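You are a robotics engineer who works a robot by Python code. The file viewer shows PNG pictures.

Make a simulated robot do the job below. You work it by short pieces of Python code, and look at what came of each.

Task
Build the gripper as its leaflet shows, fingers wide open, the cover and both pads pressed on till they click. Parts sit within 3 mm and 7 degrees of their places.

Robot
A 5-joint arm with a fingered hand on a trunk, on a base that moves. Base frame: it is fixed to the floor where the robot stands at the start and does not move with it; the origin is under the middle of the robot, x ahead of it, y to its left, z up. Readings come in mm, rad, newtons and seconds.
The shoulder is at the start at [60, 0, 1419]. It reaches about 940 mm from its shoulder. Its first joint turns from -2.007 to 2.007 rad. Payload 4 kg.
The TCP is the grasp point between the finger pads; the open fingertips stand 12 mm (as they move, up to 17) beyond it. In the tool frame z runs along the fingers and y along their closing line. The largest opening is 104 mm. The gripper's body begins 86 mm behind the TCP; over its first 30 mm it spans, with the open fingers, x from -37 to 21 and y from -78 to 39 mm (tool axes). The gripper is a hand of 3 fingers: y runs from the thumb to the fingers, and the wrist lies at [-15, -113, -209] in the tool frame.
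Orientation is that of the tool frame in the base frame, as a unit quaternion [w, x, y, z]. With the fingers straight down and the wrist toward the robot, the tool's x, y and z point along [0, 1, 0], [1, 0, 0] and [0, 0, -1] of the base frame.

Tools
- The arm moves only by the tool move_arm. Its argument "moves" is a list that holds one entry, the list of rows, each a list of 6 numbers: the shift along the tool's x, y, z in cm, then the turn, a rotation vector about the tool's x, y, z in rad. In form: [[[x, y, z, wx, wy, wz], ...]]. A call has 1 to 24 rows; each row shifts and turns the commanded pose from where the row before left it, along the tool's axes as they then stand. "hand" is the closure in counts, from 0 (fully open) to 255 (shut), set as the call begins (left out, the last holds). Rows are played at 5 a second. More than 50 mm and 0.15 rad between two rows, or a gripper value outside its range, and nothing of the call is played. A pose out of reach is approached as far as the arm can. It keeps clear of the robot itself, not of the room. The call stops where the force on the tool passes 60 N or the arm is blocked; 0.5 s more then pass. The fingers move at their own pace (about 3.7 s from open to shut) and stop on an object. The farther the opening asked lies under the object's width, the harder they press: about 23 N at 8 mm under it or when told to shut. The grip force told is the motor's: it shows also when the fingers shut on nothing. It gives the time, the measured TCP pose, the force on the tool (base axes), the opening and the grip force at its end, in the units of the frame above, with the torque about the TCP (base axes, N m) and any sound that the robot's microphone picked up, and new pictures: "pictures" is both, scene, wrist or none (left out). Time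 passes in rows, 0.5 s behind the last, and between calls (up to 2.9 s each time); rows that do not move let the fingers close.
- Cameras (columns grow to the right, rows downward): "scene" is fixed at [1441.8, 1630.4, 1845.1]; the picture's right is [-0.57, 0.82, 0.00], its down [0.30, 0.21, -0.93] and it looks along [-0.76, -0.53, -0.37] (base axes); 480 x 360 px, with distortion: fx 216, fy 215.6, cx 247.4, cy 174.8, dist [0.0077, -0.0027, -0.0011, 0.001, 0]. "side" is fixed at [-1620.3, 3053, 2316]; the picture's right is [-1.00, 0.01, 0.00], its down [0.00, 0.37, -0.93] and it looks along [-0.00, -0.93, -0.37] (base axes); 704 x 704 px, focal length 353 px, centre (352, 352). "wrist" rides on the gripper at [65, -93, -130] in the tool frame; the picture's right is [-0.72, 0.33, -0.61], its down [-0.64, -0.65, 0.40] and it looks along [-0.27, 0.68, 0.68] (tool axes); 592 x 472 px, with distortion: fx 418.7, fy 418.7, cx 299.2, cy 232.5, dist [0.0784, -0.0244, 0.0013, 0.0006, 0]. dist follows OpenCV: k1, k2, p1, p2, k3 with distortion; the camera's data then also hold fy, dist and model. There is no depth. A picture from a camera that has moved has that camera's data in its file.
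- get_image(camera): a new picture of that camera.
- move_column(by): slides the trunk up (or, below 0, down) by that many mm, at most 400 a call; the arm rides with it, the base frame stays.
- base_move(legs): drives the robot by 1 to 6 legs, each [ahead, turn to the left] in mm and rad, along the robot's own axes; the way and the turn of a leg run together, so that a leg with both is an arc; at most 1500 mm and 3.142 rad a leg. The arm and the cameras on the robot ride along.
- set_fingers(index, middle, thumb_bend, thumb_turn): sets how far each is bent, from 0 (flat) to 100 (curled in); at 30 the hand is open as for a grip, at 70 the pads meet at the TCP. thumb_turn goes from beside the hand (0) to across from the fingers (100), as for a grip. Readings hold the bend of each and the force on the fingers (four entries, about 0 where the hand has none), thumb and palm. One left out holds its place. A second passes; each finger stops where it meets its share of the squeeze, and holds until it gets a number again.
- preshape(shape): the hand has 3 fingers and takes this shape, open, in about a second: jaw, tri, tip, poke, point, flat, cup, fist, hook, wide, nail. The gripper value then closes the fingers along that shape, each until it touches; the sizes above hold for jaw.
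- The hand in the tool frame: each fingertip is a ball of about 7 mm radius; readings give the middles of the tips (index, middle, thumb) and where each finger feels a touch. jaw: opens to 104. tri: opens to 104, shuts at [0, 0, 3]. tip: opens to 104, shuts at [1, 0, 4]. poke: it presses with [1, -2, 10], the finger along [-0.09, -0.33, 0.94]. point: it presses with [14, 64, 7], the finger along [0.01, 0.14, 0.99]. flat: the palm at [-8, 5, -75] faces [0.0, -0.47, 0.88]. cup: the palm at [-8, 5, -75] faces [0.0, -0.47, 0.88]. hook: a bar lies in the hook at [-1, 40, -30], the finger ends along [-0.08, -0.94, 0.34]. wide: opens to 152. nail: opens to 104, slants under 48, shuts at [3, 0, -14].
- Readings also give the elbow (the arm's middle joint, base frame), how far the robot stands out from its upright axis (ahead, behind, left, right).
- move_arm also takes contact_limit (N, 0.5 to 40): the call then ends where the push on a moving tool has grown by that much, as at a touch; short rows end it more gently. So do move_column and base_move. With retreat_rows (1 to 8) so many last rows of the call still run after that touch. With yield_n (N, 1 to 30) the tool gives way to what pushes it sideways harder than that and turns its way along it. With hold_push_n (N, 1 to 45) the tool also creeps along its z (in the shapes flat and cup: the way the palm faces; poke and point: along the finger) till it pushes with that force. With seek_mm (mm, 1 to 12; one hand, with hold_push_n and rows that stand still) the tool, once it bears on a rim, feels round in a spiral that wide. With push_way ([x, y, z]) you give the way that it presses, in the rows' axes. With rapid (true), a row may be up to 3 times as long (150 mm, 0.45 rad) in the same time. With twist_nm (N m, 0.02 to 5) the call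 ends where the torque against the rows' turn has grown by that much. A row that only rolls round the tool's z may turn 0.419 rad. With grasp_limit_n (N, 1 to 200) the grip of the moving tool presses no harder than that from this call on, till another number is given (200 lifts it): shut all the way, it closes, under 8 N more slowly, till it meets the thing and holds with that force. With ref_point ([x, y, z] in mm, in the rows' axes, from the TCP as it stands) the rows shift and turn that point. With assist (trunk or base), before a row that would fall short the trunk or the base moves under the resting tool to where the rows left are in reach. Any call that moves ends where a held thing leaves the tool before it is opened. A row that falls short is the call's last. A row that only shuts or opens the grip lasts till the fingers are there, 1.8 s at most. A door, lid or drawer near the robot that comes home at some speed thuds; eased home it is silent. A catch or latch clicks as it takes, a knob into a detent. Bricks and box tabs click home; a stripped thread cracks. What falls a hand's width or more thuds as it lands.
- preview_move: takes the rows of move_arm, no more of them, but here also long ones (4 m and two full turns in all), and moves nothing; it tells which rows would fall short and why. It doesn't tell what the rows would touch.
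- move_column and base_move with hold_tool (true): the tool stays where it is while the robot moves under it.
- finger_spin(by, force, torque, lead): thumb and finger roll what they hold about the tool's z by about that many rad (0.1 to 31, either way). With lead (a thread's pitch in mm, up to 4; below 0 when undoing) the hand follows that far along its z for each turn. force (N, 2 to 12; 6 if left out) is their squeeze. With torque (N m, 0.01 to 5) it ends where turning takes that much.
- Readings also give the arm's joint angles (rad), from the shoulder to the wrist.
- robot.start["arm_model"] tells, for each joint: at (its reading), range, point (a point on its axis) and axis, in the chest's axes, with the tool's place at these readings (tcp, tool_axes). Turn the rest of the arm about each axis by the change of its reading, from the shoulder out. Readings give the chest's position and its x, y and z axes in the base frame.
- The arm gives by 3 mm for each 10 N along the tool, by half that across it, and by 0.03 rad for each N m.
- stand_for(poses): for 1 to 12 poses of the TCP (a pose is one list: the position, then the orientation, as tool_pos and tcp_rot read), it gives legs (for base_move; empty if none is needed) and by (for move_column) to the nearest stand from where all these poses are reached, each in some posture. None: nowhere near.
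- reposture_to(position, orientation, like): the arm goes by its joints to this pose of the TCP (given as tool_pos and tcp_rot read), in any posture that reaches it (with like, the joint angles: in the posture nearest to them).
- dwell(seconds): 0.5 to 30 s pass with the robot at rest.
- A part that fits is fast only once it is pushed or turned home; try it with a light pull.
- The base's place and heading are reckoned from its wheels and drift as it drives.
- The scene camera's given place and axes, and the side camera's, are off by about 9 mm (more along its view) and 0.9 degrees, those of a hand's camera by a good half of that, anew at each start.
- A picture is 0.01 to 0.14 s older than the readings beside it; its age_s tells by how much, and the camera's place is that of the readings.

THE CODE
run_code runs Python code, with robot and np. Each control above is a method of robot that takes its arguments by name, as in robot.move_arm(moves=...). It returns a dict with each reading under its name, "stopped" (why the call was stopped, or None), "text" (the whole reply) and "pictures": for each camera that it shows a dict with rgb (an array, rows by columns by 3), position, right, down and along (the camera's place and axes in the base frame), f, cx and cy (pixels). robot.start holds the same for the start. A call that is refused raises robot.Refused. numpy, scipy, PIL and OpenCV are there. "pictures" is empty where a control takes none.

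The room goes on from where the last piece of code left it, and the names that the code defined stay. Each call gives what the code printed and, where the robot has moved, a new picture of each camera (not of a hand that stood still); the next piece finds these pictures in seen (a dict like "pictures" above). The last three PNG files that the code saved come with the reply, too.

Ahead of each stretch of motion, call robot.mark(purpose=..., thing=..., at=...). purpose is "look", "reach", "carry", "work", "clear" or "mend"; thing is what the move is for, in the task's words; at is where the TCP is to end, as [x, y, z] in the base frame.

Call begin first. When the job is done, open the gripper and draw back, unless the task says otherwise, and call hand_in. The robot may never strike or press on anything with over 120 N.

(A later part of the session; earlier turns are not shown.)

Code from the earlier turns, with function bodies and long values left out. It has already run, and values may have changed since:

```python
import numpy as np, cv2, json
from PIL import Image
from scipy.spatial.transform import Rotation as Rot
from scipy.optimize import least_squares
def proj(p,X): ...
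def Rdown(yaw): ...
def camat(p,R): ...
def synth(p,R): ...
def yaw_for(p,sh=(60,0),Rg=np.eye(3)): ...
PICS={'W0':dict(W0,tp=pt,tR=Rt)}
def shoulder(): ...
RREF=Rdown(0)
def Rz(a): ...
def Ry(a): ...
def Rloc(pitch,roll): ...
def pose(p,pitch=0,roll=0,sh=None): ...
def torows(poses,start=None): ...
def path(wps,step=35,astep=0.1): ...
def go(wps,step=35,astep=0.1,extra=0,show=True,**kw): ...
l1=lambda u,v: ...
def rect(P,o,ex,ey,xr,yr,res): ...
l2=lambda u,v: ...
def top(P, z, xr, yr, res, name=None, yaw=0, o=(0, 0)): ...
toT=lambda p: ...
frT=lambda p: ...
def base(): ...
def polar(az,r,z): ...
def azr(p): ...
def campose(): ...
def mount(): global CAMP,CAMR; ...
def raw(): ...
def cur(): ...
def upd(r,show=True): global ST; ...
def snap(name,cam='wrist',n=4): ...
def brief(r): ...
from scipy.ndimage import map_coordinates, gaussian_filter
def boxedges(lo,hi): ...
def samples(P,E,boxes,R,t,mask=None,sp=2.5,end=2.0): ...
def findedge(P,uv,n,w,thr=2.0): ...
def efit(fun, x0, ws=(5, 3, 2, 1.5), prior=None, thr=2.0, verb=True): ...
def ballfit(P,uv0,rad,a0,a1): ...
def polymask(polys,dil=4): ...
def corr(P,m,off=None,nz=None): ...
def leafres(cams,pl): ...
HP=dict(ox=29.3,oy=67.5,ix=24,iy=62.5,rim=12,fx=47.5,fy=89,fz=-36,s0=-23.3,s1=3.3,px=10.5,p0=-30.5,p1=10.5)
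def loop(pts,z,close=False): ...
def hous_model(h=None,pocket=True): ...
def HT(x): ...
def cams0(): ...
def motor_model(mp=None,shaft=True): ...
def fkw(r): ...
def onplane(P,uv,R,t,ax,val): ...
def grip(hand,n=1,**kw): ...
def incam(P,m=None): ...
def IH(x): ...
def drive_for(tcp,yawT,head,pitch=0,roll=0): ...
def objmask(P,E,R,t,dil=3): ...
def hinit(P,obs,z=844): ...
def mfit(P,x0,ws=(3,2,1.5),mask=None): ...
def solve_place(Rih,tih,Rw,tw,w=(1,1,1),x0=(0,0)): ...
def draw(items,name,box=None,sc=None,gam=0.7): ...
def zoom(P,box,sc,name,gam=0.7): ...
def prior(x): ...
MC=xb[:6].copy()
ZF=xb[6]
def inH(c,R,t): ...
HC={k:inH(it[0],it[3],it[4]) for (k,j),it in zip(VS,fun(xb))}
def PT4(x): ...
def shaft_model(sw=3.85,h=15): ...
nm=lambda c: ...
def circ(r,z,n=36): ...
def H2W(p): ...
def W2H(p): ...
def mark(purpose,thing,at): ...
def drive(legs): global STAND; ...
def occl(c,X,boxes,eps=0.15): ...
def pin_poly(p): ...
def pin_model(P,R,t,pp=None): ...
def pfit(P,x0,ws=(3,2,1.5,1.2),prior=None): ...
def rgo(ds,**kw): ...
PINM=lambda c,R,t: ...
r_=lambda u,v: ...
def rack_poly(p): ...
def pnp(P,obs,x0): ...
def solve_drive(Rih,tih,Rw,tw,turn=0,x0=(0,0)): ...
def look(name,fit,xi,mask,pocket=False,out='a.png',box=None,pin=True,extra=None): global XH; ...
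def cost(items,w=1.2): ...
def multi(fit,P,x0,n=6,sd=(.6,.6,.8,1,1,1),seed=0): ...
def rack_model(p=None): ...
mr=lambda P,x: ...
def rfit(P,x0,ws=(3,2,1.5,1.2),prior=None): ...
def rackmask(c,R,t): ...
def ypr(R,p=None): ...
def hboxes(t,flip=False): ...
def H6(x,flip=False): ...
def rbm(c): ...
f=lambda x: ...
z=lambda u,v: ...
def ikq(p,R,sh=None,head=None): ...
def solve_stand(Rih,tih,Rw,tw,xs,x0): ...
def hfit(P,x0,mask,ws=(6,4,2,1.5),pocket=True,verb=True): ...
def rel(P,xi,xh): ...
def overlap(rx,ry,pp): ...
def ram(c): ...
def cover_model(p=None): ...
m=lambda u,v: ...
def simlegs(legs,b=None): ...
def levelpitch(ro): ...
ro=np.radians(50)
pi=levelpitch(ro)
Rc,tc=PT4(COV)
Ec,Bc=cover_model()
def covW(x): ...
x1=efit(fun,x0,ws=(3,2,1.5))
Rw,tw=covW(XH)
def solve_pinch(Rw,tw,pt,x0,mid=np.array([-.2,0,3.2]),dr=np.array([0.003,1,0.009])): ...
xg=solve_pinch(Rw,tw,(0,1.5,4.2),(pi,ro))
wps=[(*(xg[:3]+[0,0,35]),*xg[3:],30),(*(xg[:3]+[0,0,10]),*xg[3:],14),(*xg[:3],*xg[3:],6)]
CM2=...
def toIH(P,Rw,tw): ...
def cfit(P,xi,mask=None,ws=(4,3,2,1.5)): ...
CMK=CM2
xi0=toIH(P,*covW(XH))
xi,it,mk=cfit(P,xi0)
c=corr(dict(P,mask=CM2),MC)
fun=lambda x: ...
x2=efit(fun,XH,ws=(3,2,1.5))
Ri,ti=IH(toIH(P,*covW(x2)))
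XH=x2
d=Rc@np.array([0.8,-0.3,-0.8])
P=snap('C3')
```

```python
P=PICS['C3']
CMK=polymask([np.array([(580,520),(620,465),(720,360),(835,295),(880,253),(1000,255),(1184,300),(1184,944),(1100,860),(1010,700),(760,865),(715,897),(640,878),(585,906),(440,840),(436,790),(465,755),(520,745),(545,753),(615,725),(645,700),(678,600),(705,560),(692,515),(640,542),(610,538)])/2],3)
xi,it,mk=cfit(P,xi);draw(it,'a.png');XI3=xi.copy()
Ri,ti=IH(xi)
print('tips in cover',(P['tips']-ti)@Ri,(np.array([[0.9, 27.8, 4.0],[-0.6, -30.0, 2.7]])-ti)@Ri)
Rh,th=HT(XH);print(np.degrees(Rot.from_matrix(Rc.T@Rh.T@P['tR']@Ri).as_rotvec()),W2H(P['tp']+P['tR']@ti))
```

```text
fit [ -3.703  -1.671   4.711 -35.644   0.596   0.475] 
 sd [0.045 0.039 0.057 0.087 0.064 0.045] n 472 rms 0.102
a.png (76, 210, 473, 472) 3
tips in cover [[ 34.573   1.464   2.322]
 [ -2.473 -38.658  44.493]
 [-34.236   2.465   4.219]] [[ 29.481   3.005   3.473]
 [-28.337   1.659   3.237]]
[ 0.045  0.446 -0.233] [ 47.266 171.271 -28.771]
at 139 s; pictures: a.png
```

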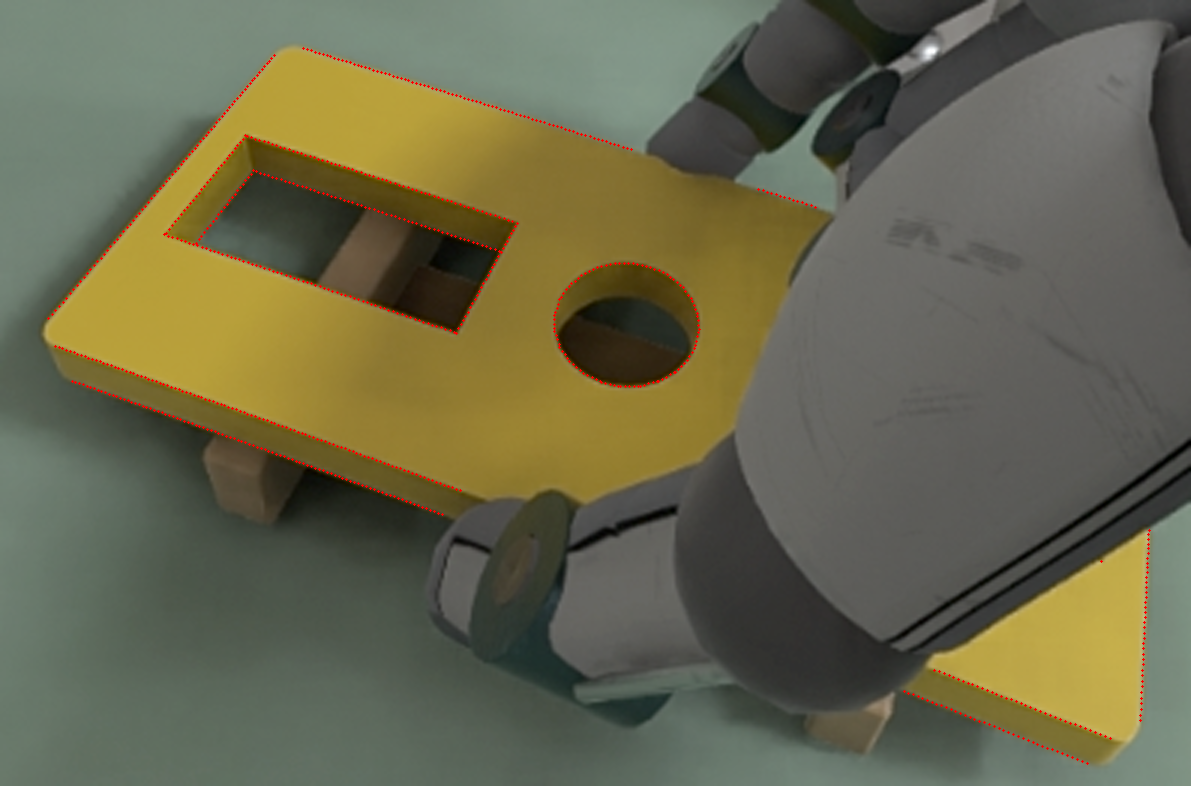

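```python
mark('carry','cover',H2W([1.7,0,16.4]))
p,R=cur();az,rr=azr(p);pH=W2H(p);tH=W2H(polar(az,595,H2W([0,0,100])[2]));d=tH-pH;print(d)
r=rgo([(0,0,6,0,0,3),(0,0,24,0,0,9),(*d,0,0,20)])
P=snap('C4');xi,it,mk=cfit(P,xi,ws=(6,4,2,1.5));draw(it,'a.png');XI4=xi.copy()
Ri,ti=IH(xi);print('tips in cover',(P['tips']-ti)@Ri)
```

```text
[-36.137  29.144 122.786]
   touch: [[0.3, 28.4, 4.4], -, [0.4, -29.9, 2.7]]
t 141.8 pos [728.161 245.572 944.475] T [-16.211 229.423 944.475] ypr(T) [-38.198 -12.689  49.881] F [0.5, 1.0, -0.5] Tq [0.01, 0.0, -0.01] w 52.6 g 7.3 tips [[-1.0, 32.9, 4.1], [-9.2, -2.0, -58.6], [0.6, -35.9, 2.3]] ff [6.9, 0.1, 0.0, 0.1, 6.8, 0.1] stop None
fit [ -4.007  -1.427   4.839 -34.737   0.63    0.929] 
 sd [0.046 0.039 0.057 0.094 0.067 0.046] n 469 rms 0.148
a.png (76, 209, 473, 472) 3
tips in cover [[ 34.345   1.416   2.512]
 [ -1.593 -40.396  49.166]
 [-34.45    2.976   4.519]]
at 142 s; pictures: scene, wrist, side, a.png
```

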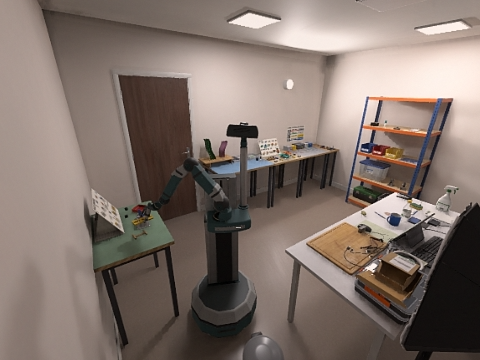

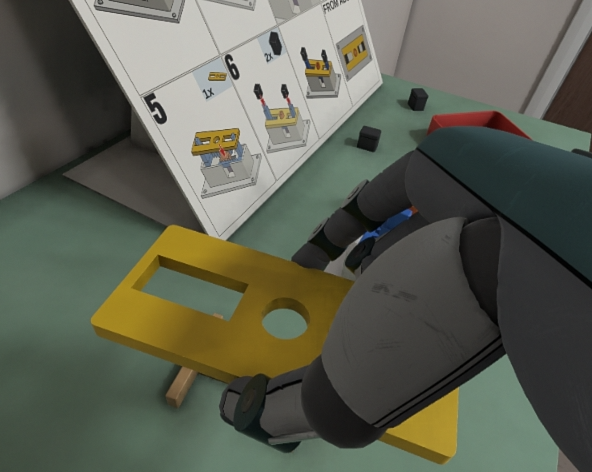

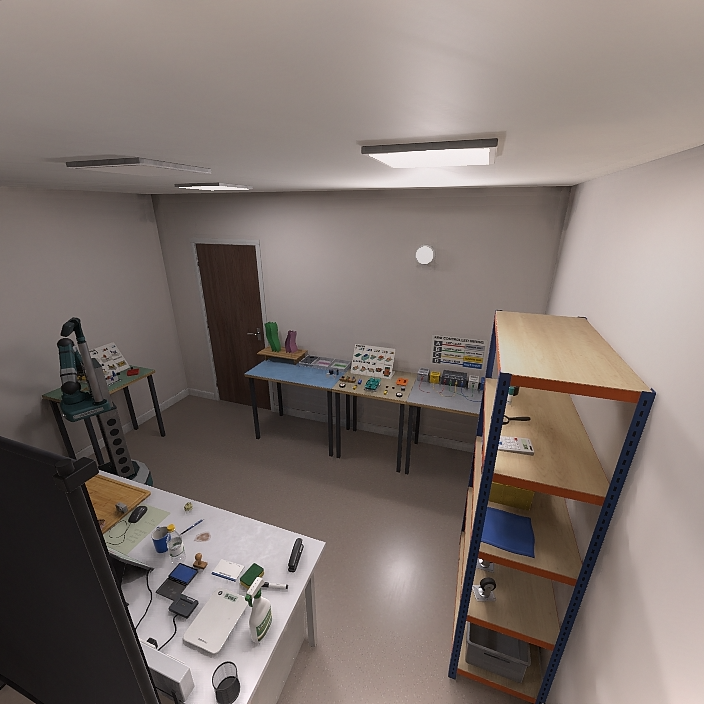

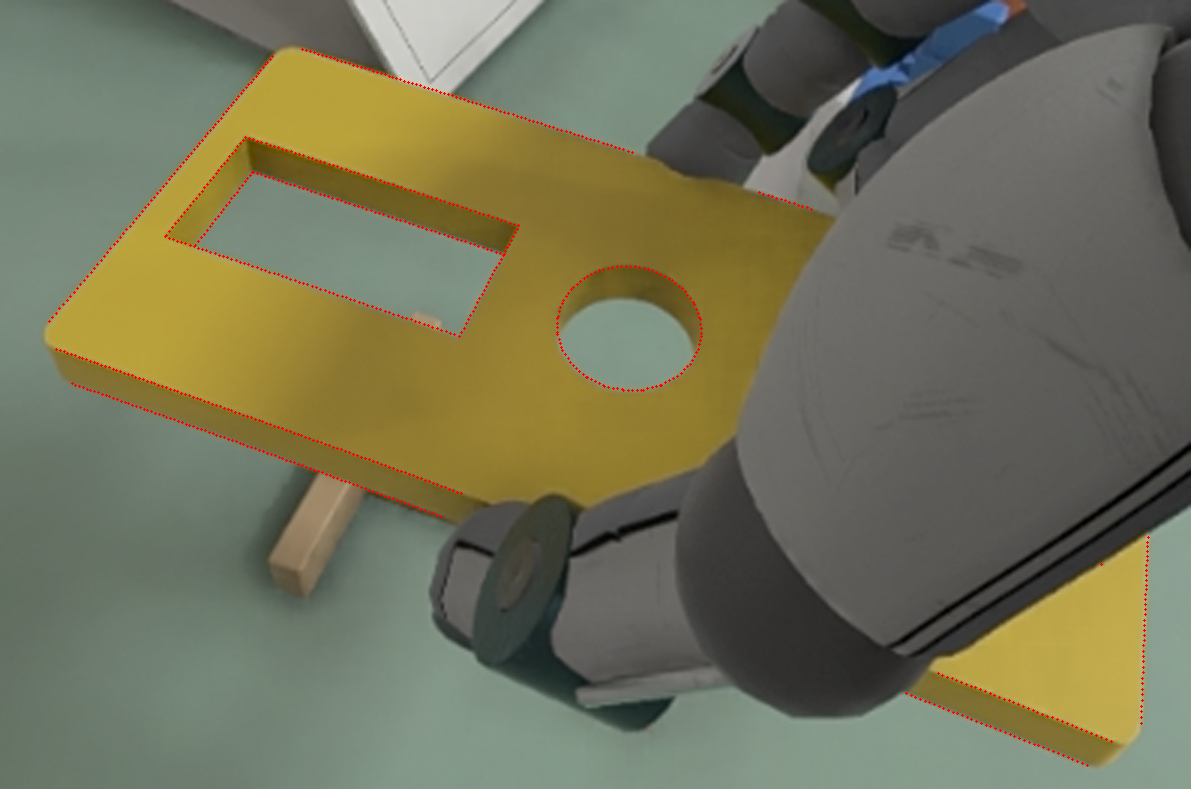

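```python
Rh,th=HT(XH)
xs=solve_stand(*IH(xi),Rh,H2W([0,0,10.4]),-508,(pi,ro,-430));print(xs,np.degrees(xs[3:5]))
print(simlegs([[-195,0.45],[-810,-0.02]])[[0,10,20,30,40]]*[1,1,57.3])
drive([[-195,0.45]])
P=snap('C5');xi,it,mk=cfit(P,xi,ws=(6,4,2,1.5));draw(it,'a.png',box=(0,0,592,472));XI5=xi.copy()
```

```text
[ 661.448   58.885  860.398   -0.214    0.852 -412.976] [-12.242  48.795]
[[-475.518  516.465   65.145]
 [-506.253  424.151   78.037]
 [-515.617  327.306   90.93 ]
 [-511.118  -77.668   90.357]
 [-510.67  -482.666   89.784]]
   touch: [[-0.3, 28.2, 4.1], -, [0.3, -30.5, 3.0]]
t 144.0 pos [793.213 286.013 944.79 ] T [ 30.558 290.085 944.79 ] ypr(T) [-12.129 -12.686  49.844] F [0.8, -0.3, -0.8] Tq [-0.03, 0.0, 0.01] w 52.6 g 6.9 tips [[-1.0, 32.9, 4.1], [-9.2, -2.0, -58.6], [0.6, -35.9, 2.3]] ff [6.9, 0.1, 0.0, 0.0, 6.9, 0.1] stop None
base H [-514.451  327.307] 91.26667082316284 shoulder H [-518.884  388.794  267.564]
fit [ -3.978  -1.462   4.8   -34.821   0.643   0.881] 
 sd [0.046 0.039 0.058 0.091 0.067 0.046] n 468 rms 0.144
a.png (0, 0, 592, 472) 2
at 144 s; pictures: scene, wrist, side, a.png
```

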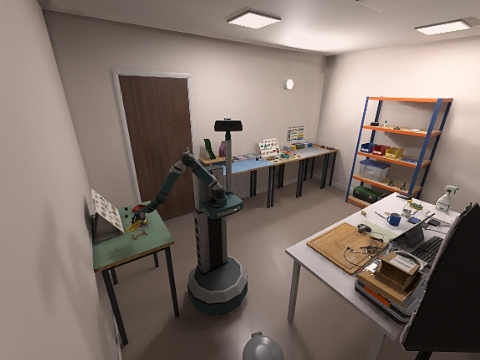

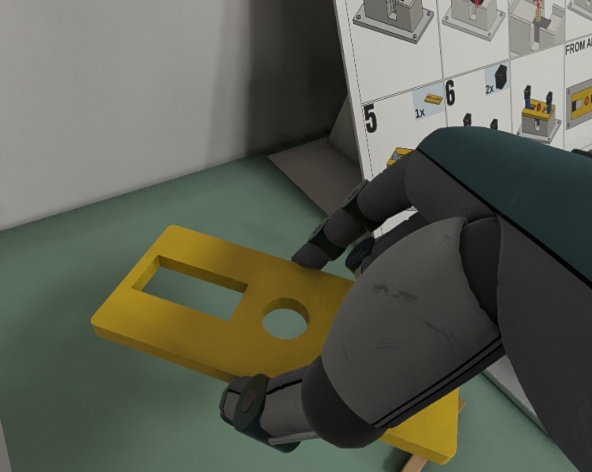

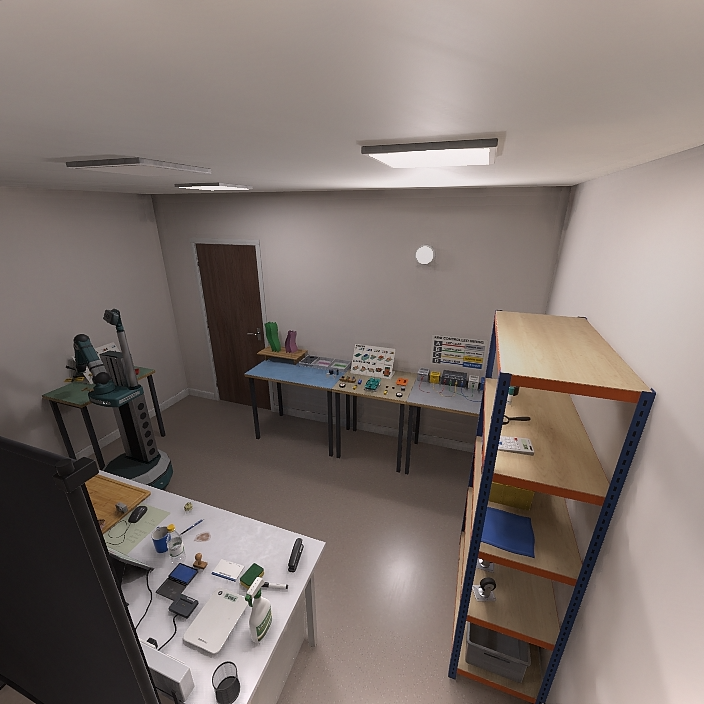

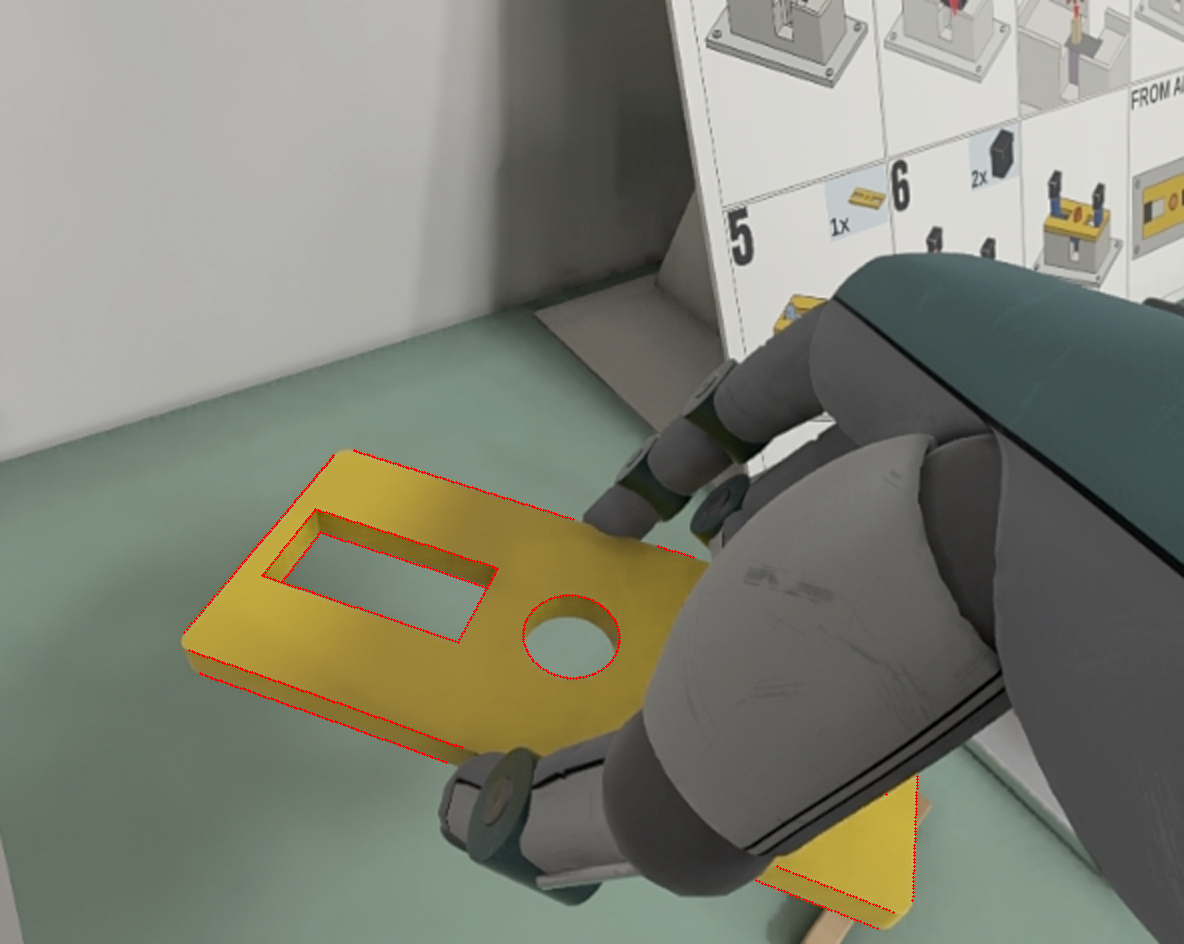

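```python
Rh,th=HT(XH)
xs=solve_drive(*IH(xi),Rh,H2W([0,0,10.4]),turn=-0.03,x0=(pi,ro));print(xs,np.degrees(xs[3:5]))
drive([[xs[5],-0.03]])
P=snap('C6');xi,it,mk=cfit(P,xi,ws=(6,4,2,1.5));draw(it,'a.png',box=(0,0,592,472));XI6=xi.copy()
xp,er=solve_place(*IH(xi),Rh,H2W([0,0,80]),w=(1,1,3),x0=(pi,ro));print(xp,np.degrees(xp[3:]),er)
```

```text
[ 661.476   58.866  860.351   -0.215    0.853 -805.507] [-12.313  48.863]
   touch: [[-0.5, 27.7, 4.4], -, [0.5, -30.2, 3.6]]
t 148.4 pos [ 579.184 -502.316  945.255] T [ 106.162 -523.275  945.255] ypr(T) [-12.403 -12.716  49.806] F [0.8, -0.2, -0.7] Tq [0.02, -0.02, -0.01] w 52.6 g 7.2 tips [[-1.0, 32.9, 4.1], [-9.2, -2.0, -58.6], [0.6, -35.9, 2.3]] ff [7.0, 0.1, 0.0, 0.1, 6.8, 0.0] stop None
base H [-499.921 -488.721] 91.20937504364976 shoulder H [-501.641 -427.926  266.858]
fit [ -4.013  -1.361   4.946 -34.862   0.501   0.961] 
 sd [0.048 0.041 0.058 0.099 0.071 0.051] n 469 rms 0.182
a.png (0, 0, 592, 472) 2
[661.426  58.716 930.076  -0.213   0.883] [-12.187  50.597] [0.937 0.727 0.147]
at 148 s; pictures: scene, wrist, side, a.png
```

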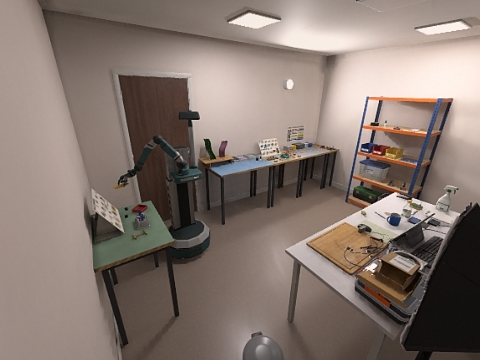

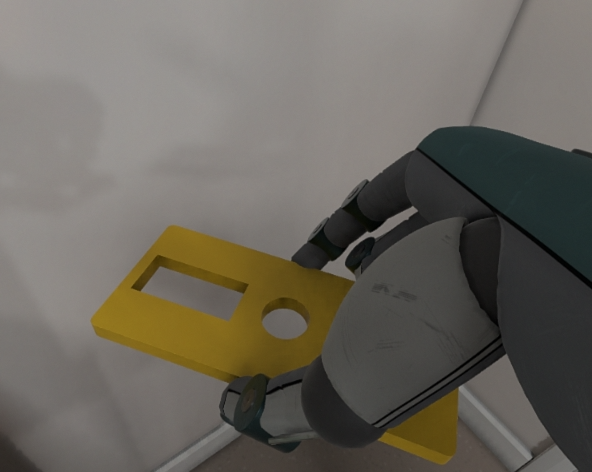

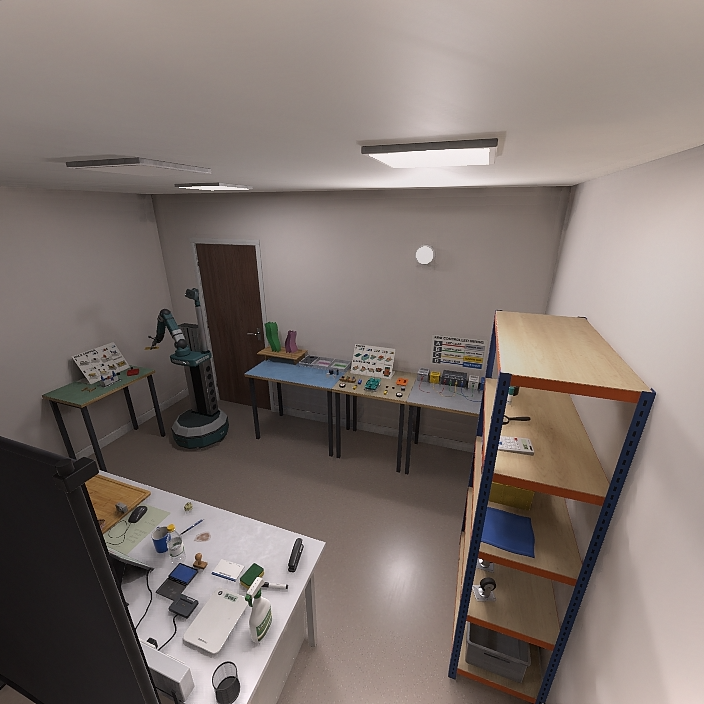

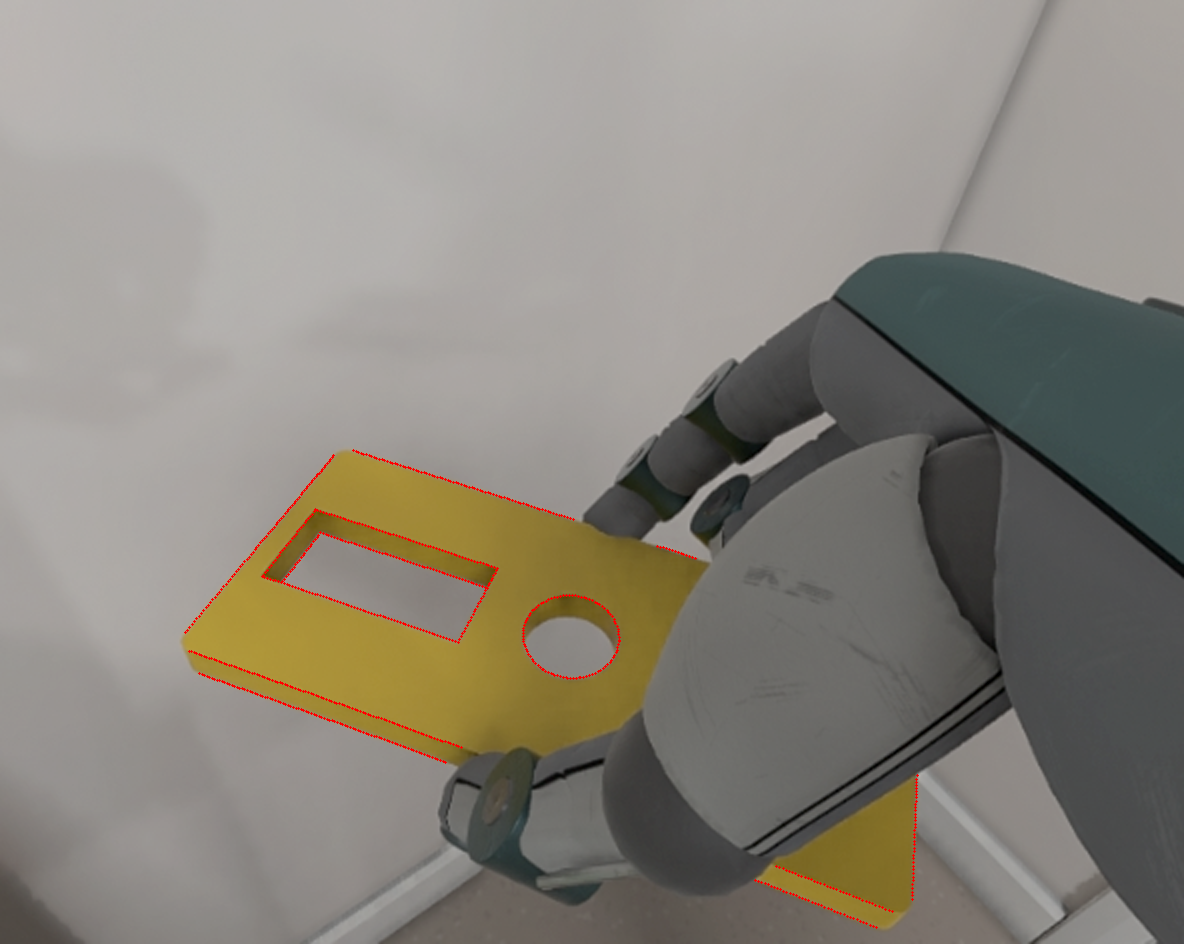

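```python
def scene_edges():
    E=list(hous_model(pocket=False)[0]);ox,oy=HP['ox'],HP['oy'];fx,fy,fz=HP['fx'],HP['fy'],HP['fz']
    E+=loop([(fx,fy),(-fx,fy),(-fx,-fy),(fx,-fy)],fz)+loop([(ox,oy),(-ox,oy),(-ox,-oy)],fz)+circ(9,27.7,16)
    for y in(56.5,-56):
        E+=boxedges((-8.5,y-5.9,10),(8.5,y+5.9,44))+boxedges((-6.15,y-3.27,44),(6.15,y+3.27,59.3))
    return E
def predict(tcpH,pi,ro,bg,mask,E=None):
    p=H2W(tcpH);c=inH(corr(camat(p,pose(p,pi,ro)),MC),*HT(XH));im=bg.copy()
    for a,b in (scene_edges() if E is None else E):
        X=np.linspace(a,b,80);uv=proj(c,X).round().astype(int);ok=(uv[:,0]>=0)&(uv[:,0]<592)&(uv[:,1]>=0)&(uv[:,1]<472);uv=uv[ok]
        uv=uv[mask[uv[:,1],uv[:,0]]==0];im[uv[:,1],uv[:,0]]=(255,0,0)
    return im
rgb=P['rgb'].astype(int);YM=((rgb[...,0]-rgb[...,2])>35).astype(np.uint8)
ims=[predict(t,pi,ro,P['rgb'],YM|CMK) for t in([0,-110,95],[-30,-80,90],[-30,-30,85],[0,0,85],[0,0,55],[0,0,36])]
Image.fromarray(np.vstack([np.hstack(ims[:3]),np.hstack(ims[3:])])).save('a.png')
```

```text
at 148 s; pictures: a.png
```

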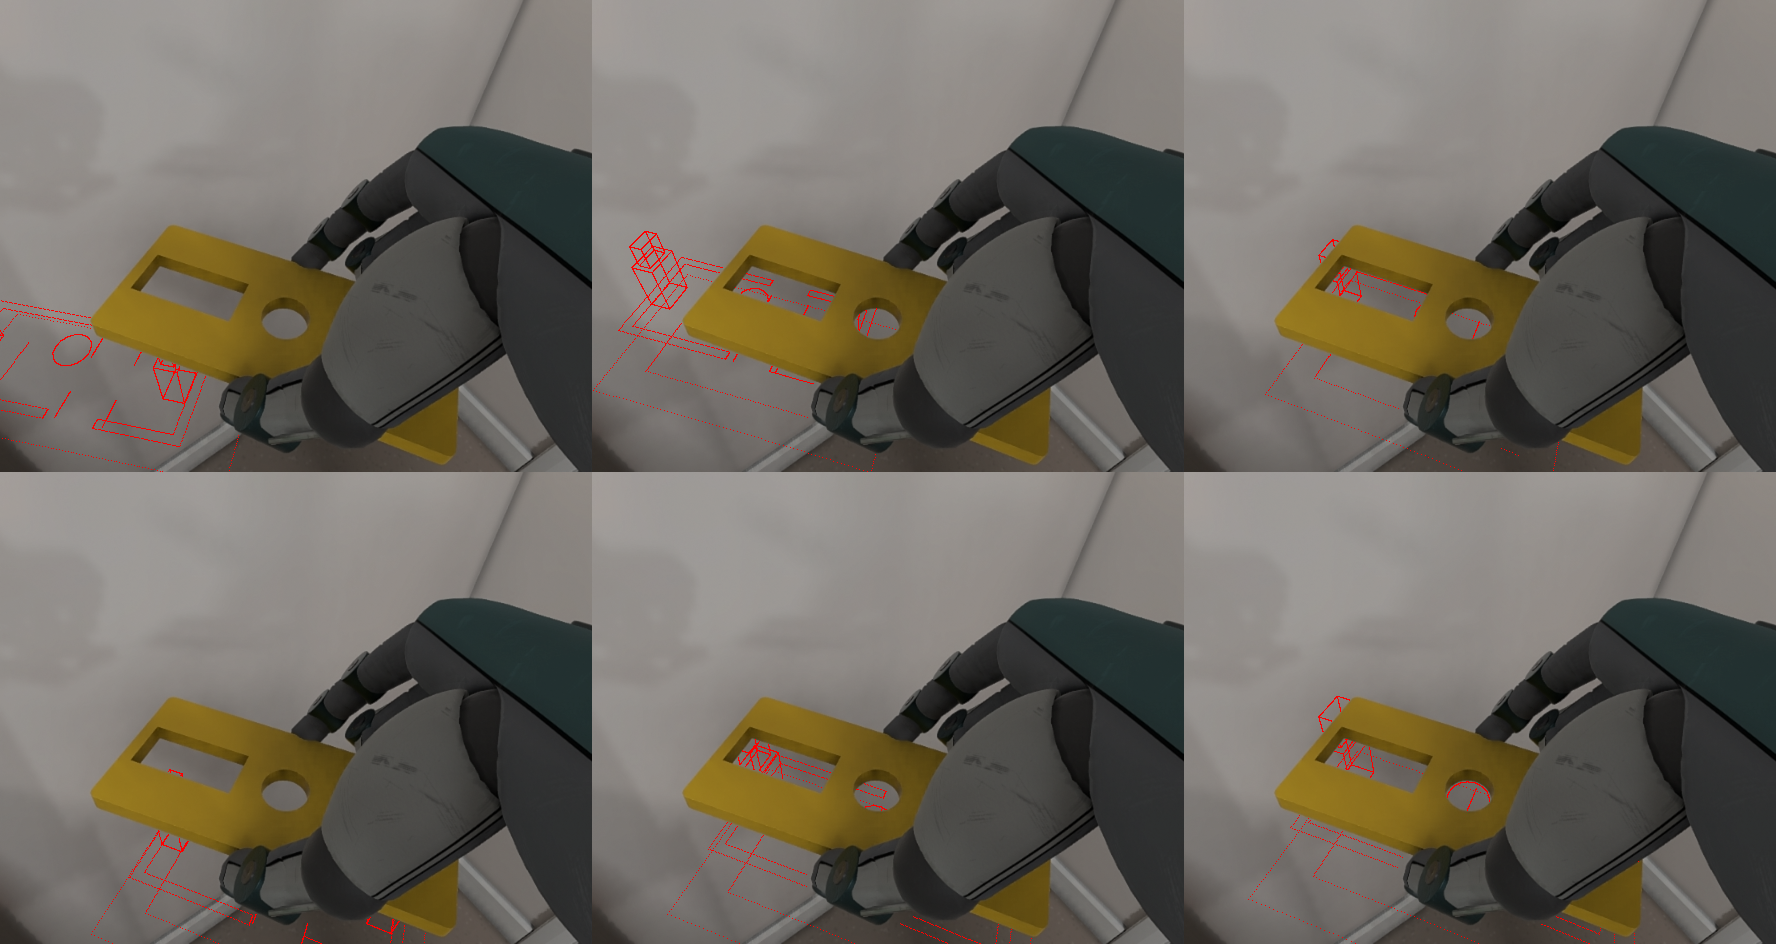

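```python
p,R=cur();tp=H2W([8,-80,90]);pi2,ro2=xp[3],xp[4]
r=go([(*(p+(tp-p)*.08),pi2,ro2,20),(*(p+(tp-p)*.9),pi2,ro2,42),(*tp,pi2,ro2,20)],show=False)
P=snap('C7');xi,it,mk=cfit(P,xi,ws=(4,2,1.5));XI7=xi.copy();Image.fromarray(P['rgb']).resize((1184,944),Image.BICUBIC).save('a.png')
```

```text
touch: [[-0.4, 28.3, 3.4], -, [-0.5, -29.2, 3.5]]
t 151.7 pos [643.201 -19.408 932.8  ] T [ -2.993 -48.529 932.8  ] ypr(T) [ 34.971 -12.461  50.705] F [-0.1, 0.6, -0.3] Tq [0.02, 0.03, -0.02] w 53.0 g 7.0 tips [[0.3, 32.1, 4.2], [-9.2, -2.0, -58.6], [0.6, -35.9, 2.3]] ff [6.3, 0.0, 0.1, 0.0, 6.2, 0.0] stop None
fit [ -3.769  -1.759   5.089 -34.912   0.037   0.561] 
 sd [0.046 0.038 0.055 0.092 0.073 0.05 ] n 471 rms 0.179
at 152 s; pictures: scene, wrist, side, a.png
```

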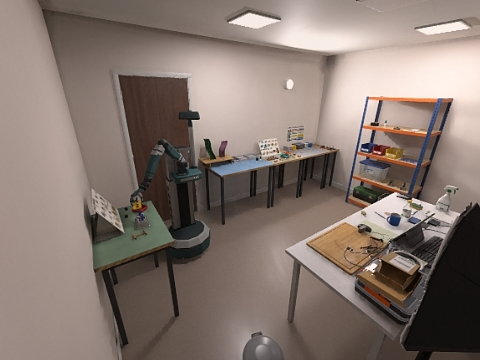

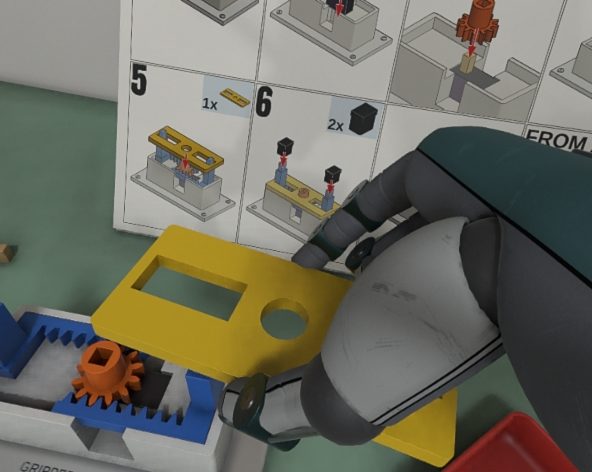

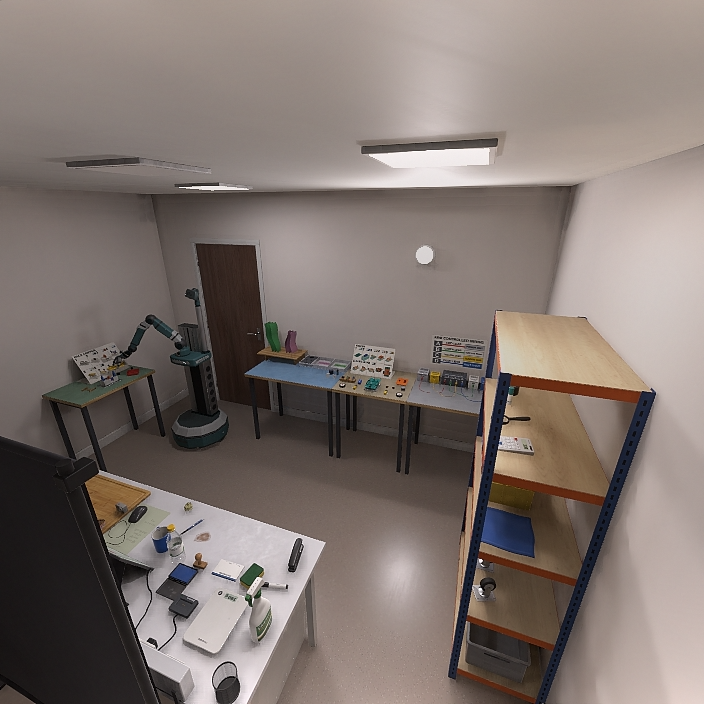

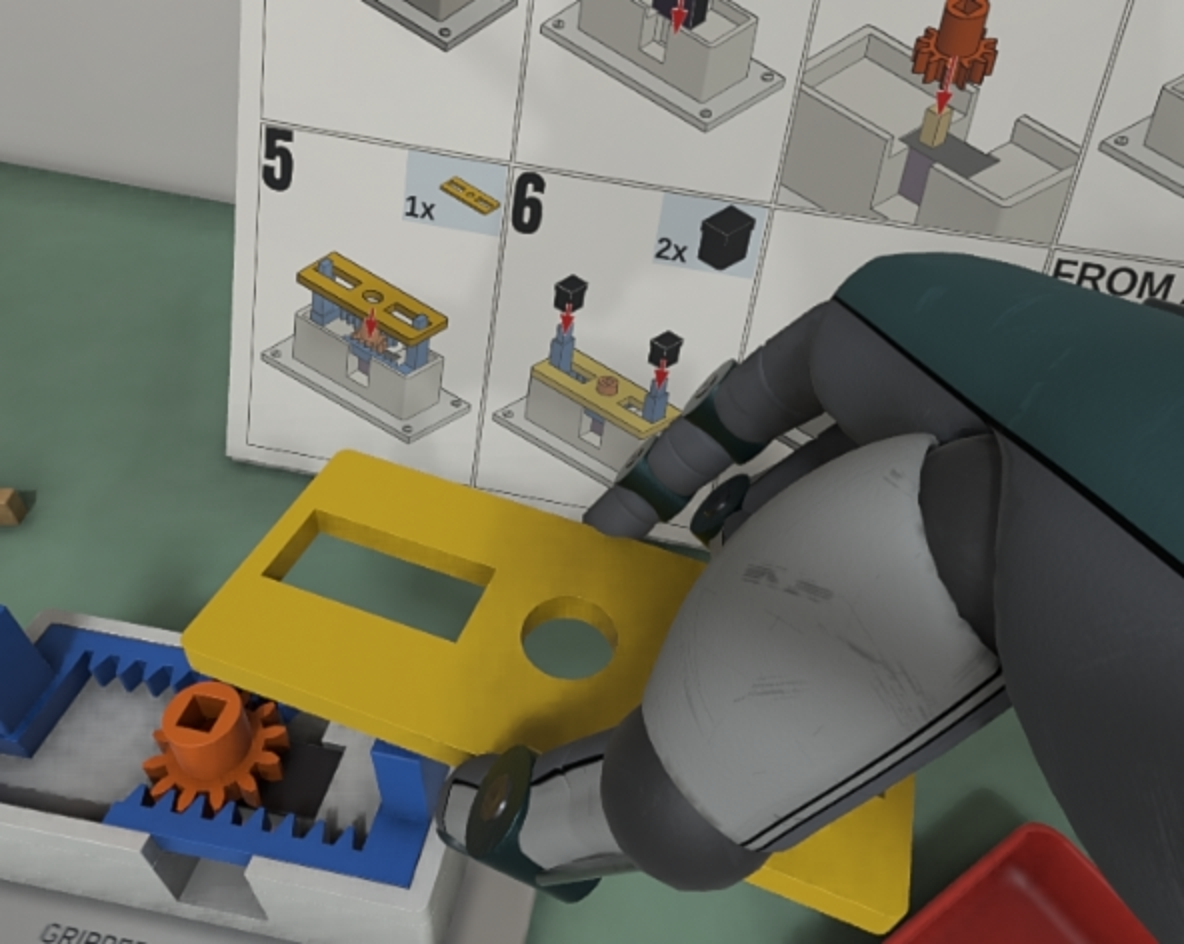

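```python
RBH=np.array([0.4,56.4,0,0,0,0.]);RAH=np.array([-0.2,-56.0,0,0,0,0.])
def tfmodel(E,B,R,t):
    E2=[(R@np.array(a,float)+t,R@np.array(b,float)+t) for a,b in E];B2=[]
    for b in B:
        if len(b)==2:
            u,v=R@np.array(b[0],float)+t,R@np.array(b[1],float)+t;B2.append((np.minimum(u,v),np.maximum(u,v)))
        else: B2.append((np.array(b[0])@R[:2,:2].T+t[:2],b[1]+t[2],b[2]+t[2]))
    return E2,B2
def asm_model(hub=True):
    E,B=hous_model(pocket=False);E=list(E)
    for x,fl in((RBH,False),(RAH,True)):
        e,b=tfmodel(*rack_model(),*H6(x,fl));E+=e;B=B+b
    if hub: E+=[(np.array(a)+[-.4,-.4,0],np.array(b)+[-.4,-.4,0]) for a,b in circ(9,27.7,24)]
    an=np.linspace(0,2*np.pi,17)[:-1];cs=np.c_[np.cos(an),np.sin(an)]
    return E,B+[(cs*18,0,11),(cs*8.8,0,27.3)]
EA,BA=asm_model()
def afit(P,x0,mask,ws=(4,3,2,1.5),extraB=[],prior=None):
    c=corr(dict(P,mask=mask),MC);fun=lambda x:[(c,EA,BA+extraB,*HT(x))];x=efit(fun,x0,ws=ws,prior=prior);return x,fun(x)
def yellow(P,d=2):
    r=gaussian_filter(P['rgb'].astype(float),(.7,.7,0));m=((r[...,1]>1.8*r[...,2])&(r[...,1]>0.66*r[...,0])&(r[...,0]>r[...,1])&(r[...,0]>25)).astype(np.uint8)
    return cv2.dilate(cv2.morphologyEx(m,cv2.MORPH_OPEN,np.ones((3,3),np.uint8)),np.ones((2*d+1,2*d+1),np.uint8))
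obs=[(X,np.array(uv)/2) for X,uv in[((-24.46,-62.4,10.4),(411,888)),((-29,3,10.4),(143,850)),((-29,-22.9,10.4),(244,870)),((0,0,27.7),(201,714)),((24.46,62.4,10.4),(52,622))]]
x0=hinit(P,obs,z=ZF);print(x0,XH)
x1,it2=afit(P,x0,CMK|yellow(P));draw(it2+it,'a.png',box=(0,200,340,472))
print(rel(P,xi,x1))
```

```text
[-0.223 -0.608 -0.558  0.866  0.524  1.512 -0.214 -2.446  0.579  0.464]
[-15.29   42.69  844.868   5.515] [-14.682  30.587 843.73    4.119]
fit [-15.949  42.713 846.208   5.256] 
 sd [0.035 0.054 0.105 0.025] n 558 rms 0.235
a.png (0, 200, 340, 472) 3
(array([  2.753, -91.835,  80.271]), array([ 1.128,  0.17 , -7.931]))
at 152 s; pictures: a.png
```

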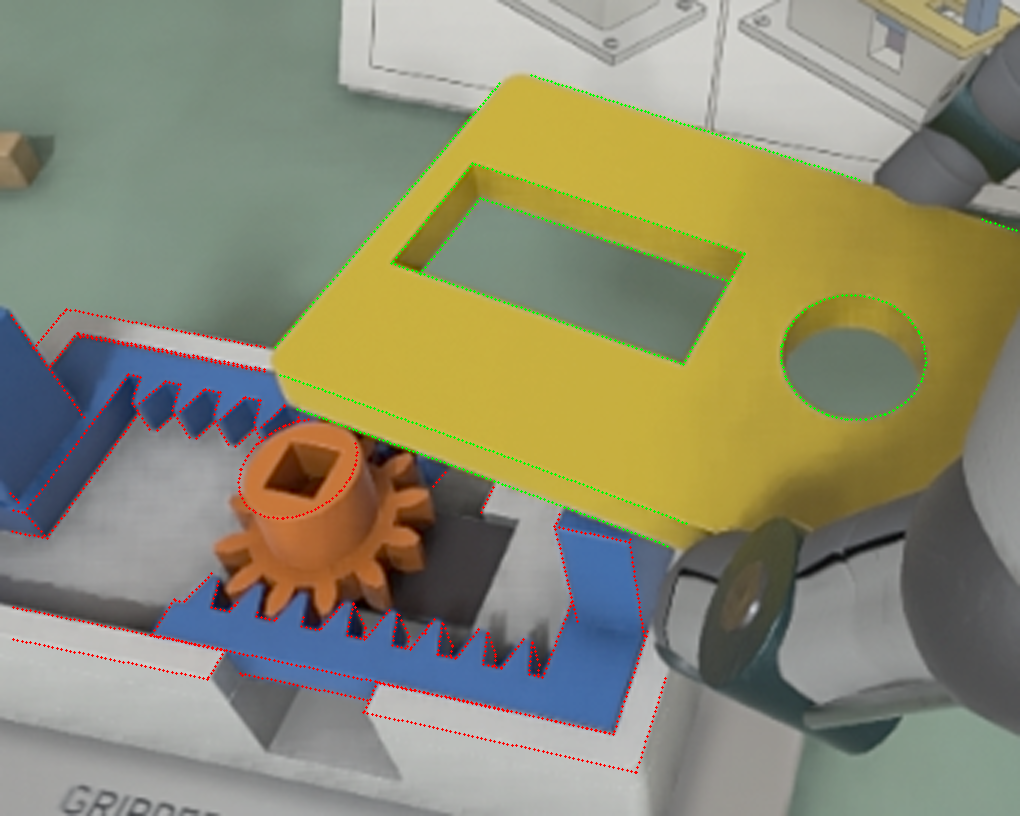

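```python
XH=x1;HC['C7']=inH(it2[0][0],*HT(XH));Rh,th=HT(XH)
def cH_(k): return dict(HC[k],mask=np.zeros((472,592),np.uint8))
fun=lambda x:[(cH_(k),circ(x[3],0,24),[],np.eye(3),x[:3]) for k in('C0','C7','Q6')]
xhub=efit(fun,[-.4,-.6,27.5,9],ws=(3,2,1.5))
print(W2H(shoulder()))
for w in((1,1,1),(1,1,2),(1,1,5),(5,5,1)):
    xp,er=solve_place(*IH(xi),Rh,H2W([0,0,66]),w=w,x0=(pi,ro));print(xp,np.degrees(xp[3:]),er)
```

```text
fit [-0.393 -0.962 27.1    9.08 ] 
 sd [0.097 0.068 0.125 0.05 ] n 70 rms 0.254
[-509.877 -430.081  264.386]
[664.778  70.277 918.534  -0.209   0.863] [-11.986  49.447] [0.068 0.051 0.094]
[664.78   70.27  918.533  -0.209   0.864] [-11.986  49.526] [0.115 0.087 0.04 ]
[664.782  70.265 918.532  -0.209   0.865] [-11.985  49.573] [0.143 0.108 0.008]
[664.775  70.288 918.535  -0.209   0.861] [-11.986  49.343] [0.005 0.004 0.165]
at 152 s; pictures: none, as the robot has not moved
```

```python
xp,er=solve_place(*IH(xi),Rh,H2W([-.2,-.4,64]),w=(1,1,2),x0=(pi,ro))
p,R=cur()
r=go([(*(xp[:3]+Rh@[0,-12,10]),*xp[3:],22),(*xp,6)],show=False)
def clook(name,out='a.png',box=(60,180,480,472)):
    global XH,xi
    P=snap(name);xi,it,mk=cfit(P,xi,mask=CMK|bluemask(P),ws=(4,2,1.5));XH,it2=afit(P,XH,CMK|yellow(P));HC[name]=inH(it2[0][0],*HT(XH))
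    print('REL',*rel(P,xi,XH));draw(it2+it,out,box=box);return P
def bluemask(P,d=1):
    return np.zeros((472,592),np.uint8)
P=clook('C8')
```

```text
touch: [[0.6, 29.1, 4.1], -, [-0.6, -29.9, 2.8]]
t 153.5 pos [667.543  69.616 917.426] T [-11.37   43.381 917.426] ypr(T) [ 41.99  -11.545  49.54 ] F [-1.0, -0.3, -0.2] Tq [-0.02, 0.03, 0.0] w 53.0 g 6.6 tips [[0.3, 32.1, 4.2], [-9.2, -2.0, -58.6], [0.6, -35.9, 2.3]] ff [6.2, 0.1, 0.1, 0.1, 6.2, 0.1] stop None
fit [ -3.781  -1.698   5.14  -34.847  -0.003   0.599] 
 sd [0.045 0.038 0.053 0.092 0.071 0.049] n 472 rms 0.18
fit [-15.289  42.761 844.945   5.288] 
 sd [0.038 0.036 0.111 0.036] n 304 rms 0.2
REL [ 2.196  0.103 66.12 ] [-0.076  0.395 -0.16 ]
a.png (60, 180, 480, 472) 3
at 154 s; pictures: scene, wrist, side, a.png
```

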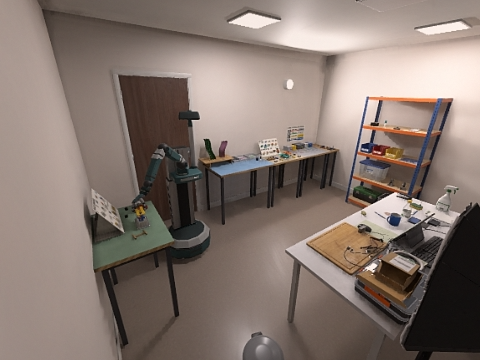

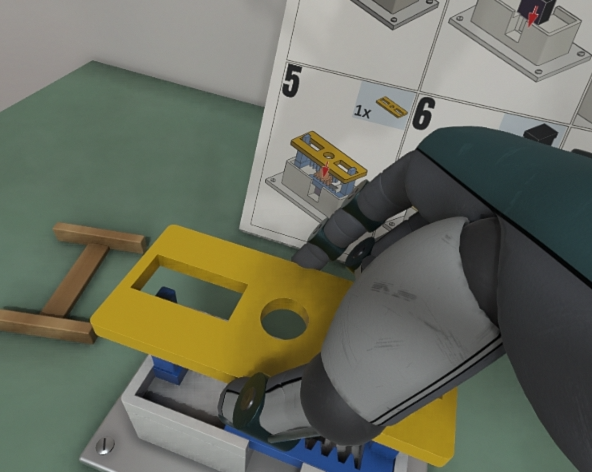

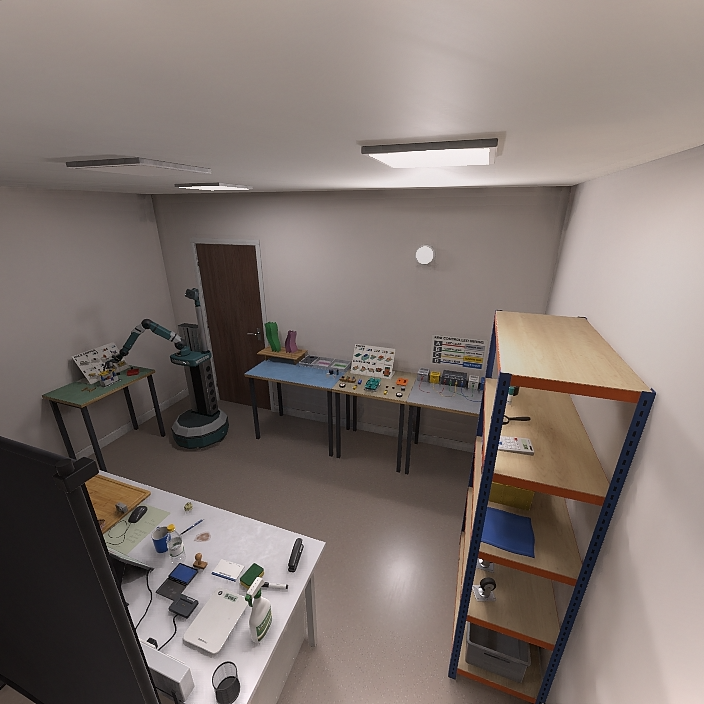

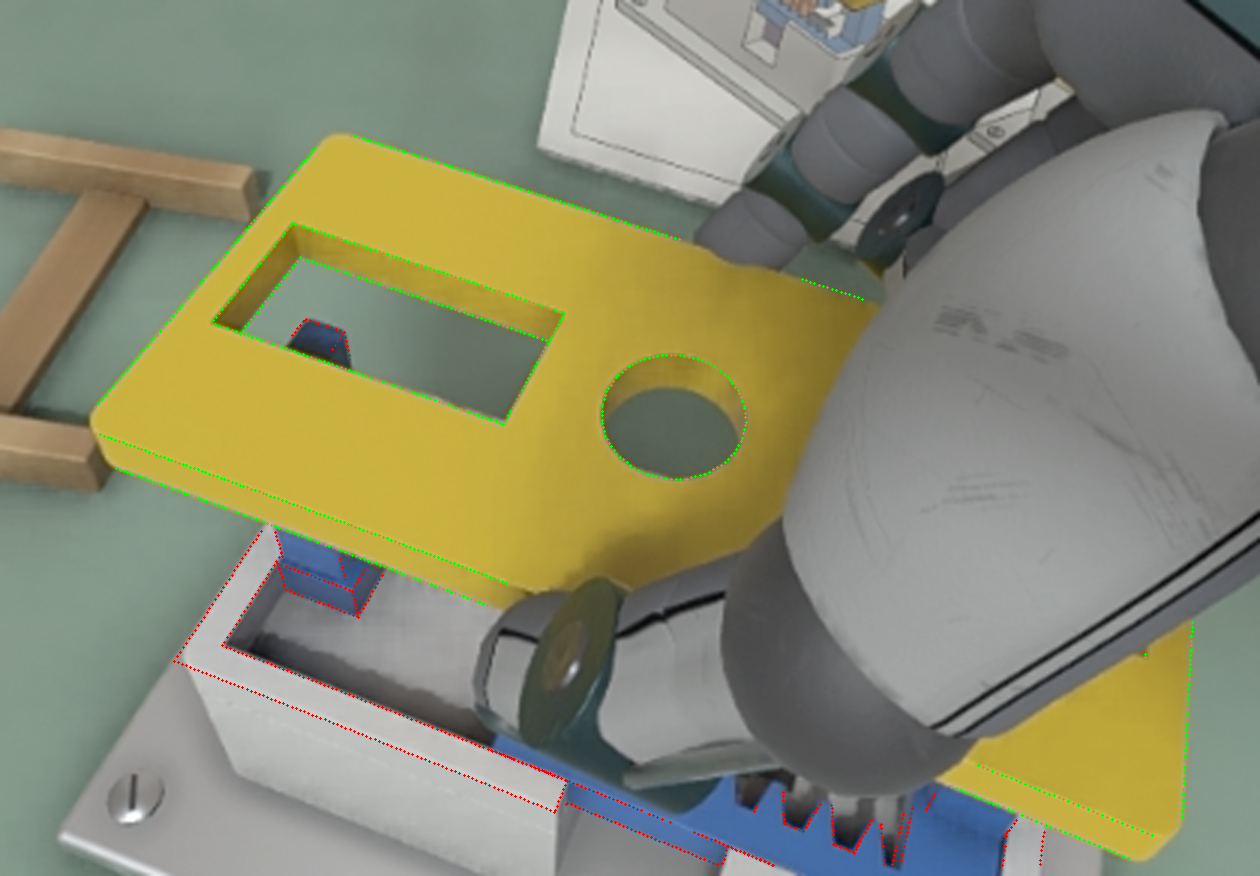

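```python
r=rgo([(-2.2,-.4,-4,-.1,0,4),(-2.2,-.4,-18,-.2,0,4.5)],contact_limit=3)
P=clook('C9')
```

```text
touch: [[0.6, 28.0, 4.1], -, [0.1, -30.5, 3.1]]
t 155.2 pos [663.74   68.407 900.446] T [-14.508  40.917 900.446] ypr(T) [ 42.053 -11.63   49.553] F [0.1, 0.7, 0.1] Tq [0.02, -0.02, -0.01] w 53.0 g 7.1 tips [[0.3, 32.1, 4.2], [-9.2, -2.0, -58.6], [0.6, -35.9, 2.3]] ff [6.2, 0.1, 0.1, 0.0, 6.2, 0.1] stop None
fit [ -3.786  -1.694   5.14  -34.888   0.019   0.572] 
 sd [0.045 0.038 0.053 0.092 0.072 0.05 ] n 457 rms 0.173
fit [-15.313  41.394 845.014   5.283] 
 sd [0.049 0.058 0.117 0.027] n 308 rms 0.303
REL [-0.995 -0.701 49.065] [-0.059  0.362 -0.119]
a.png (60, 180, 480, 472) 3
at 155 s; pictures: scene, wrist, side, a.png
```

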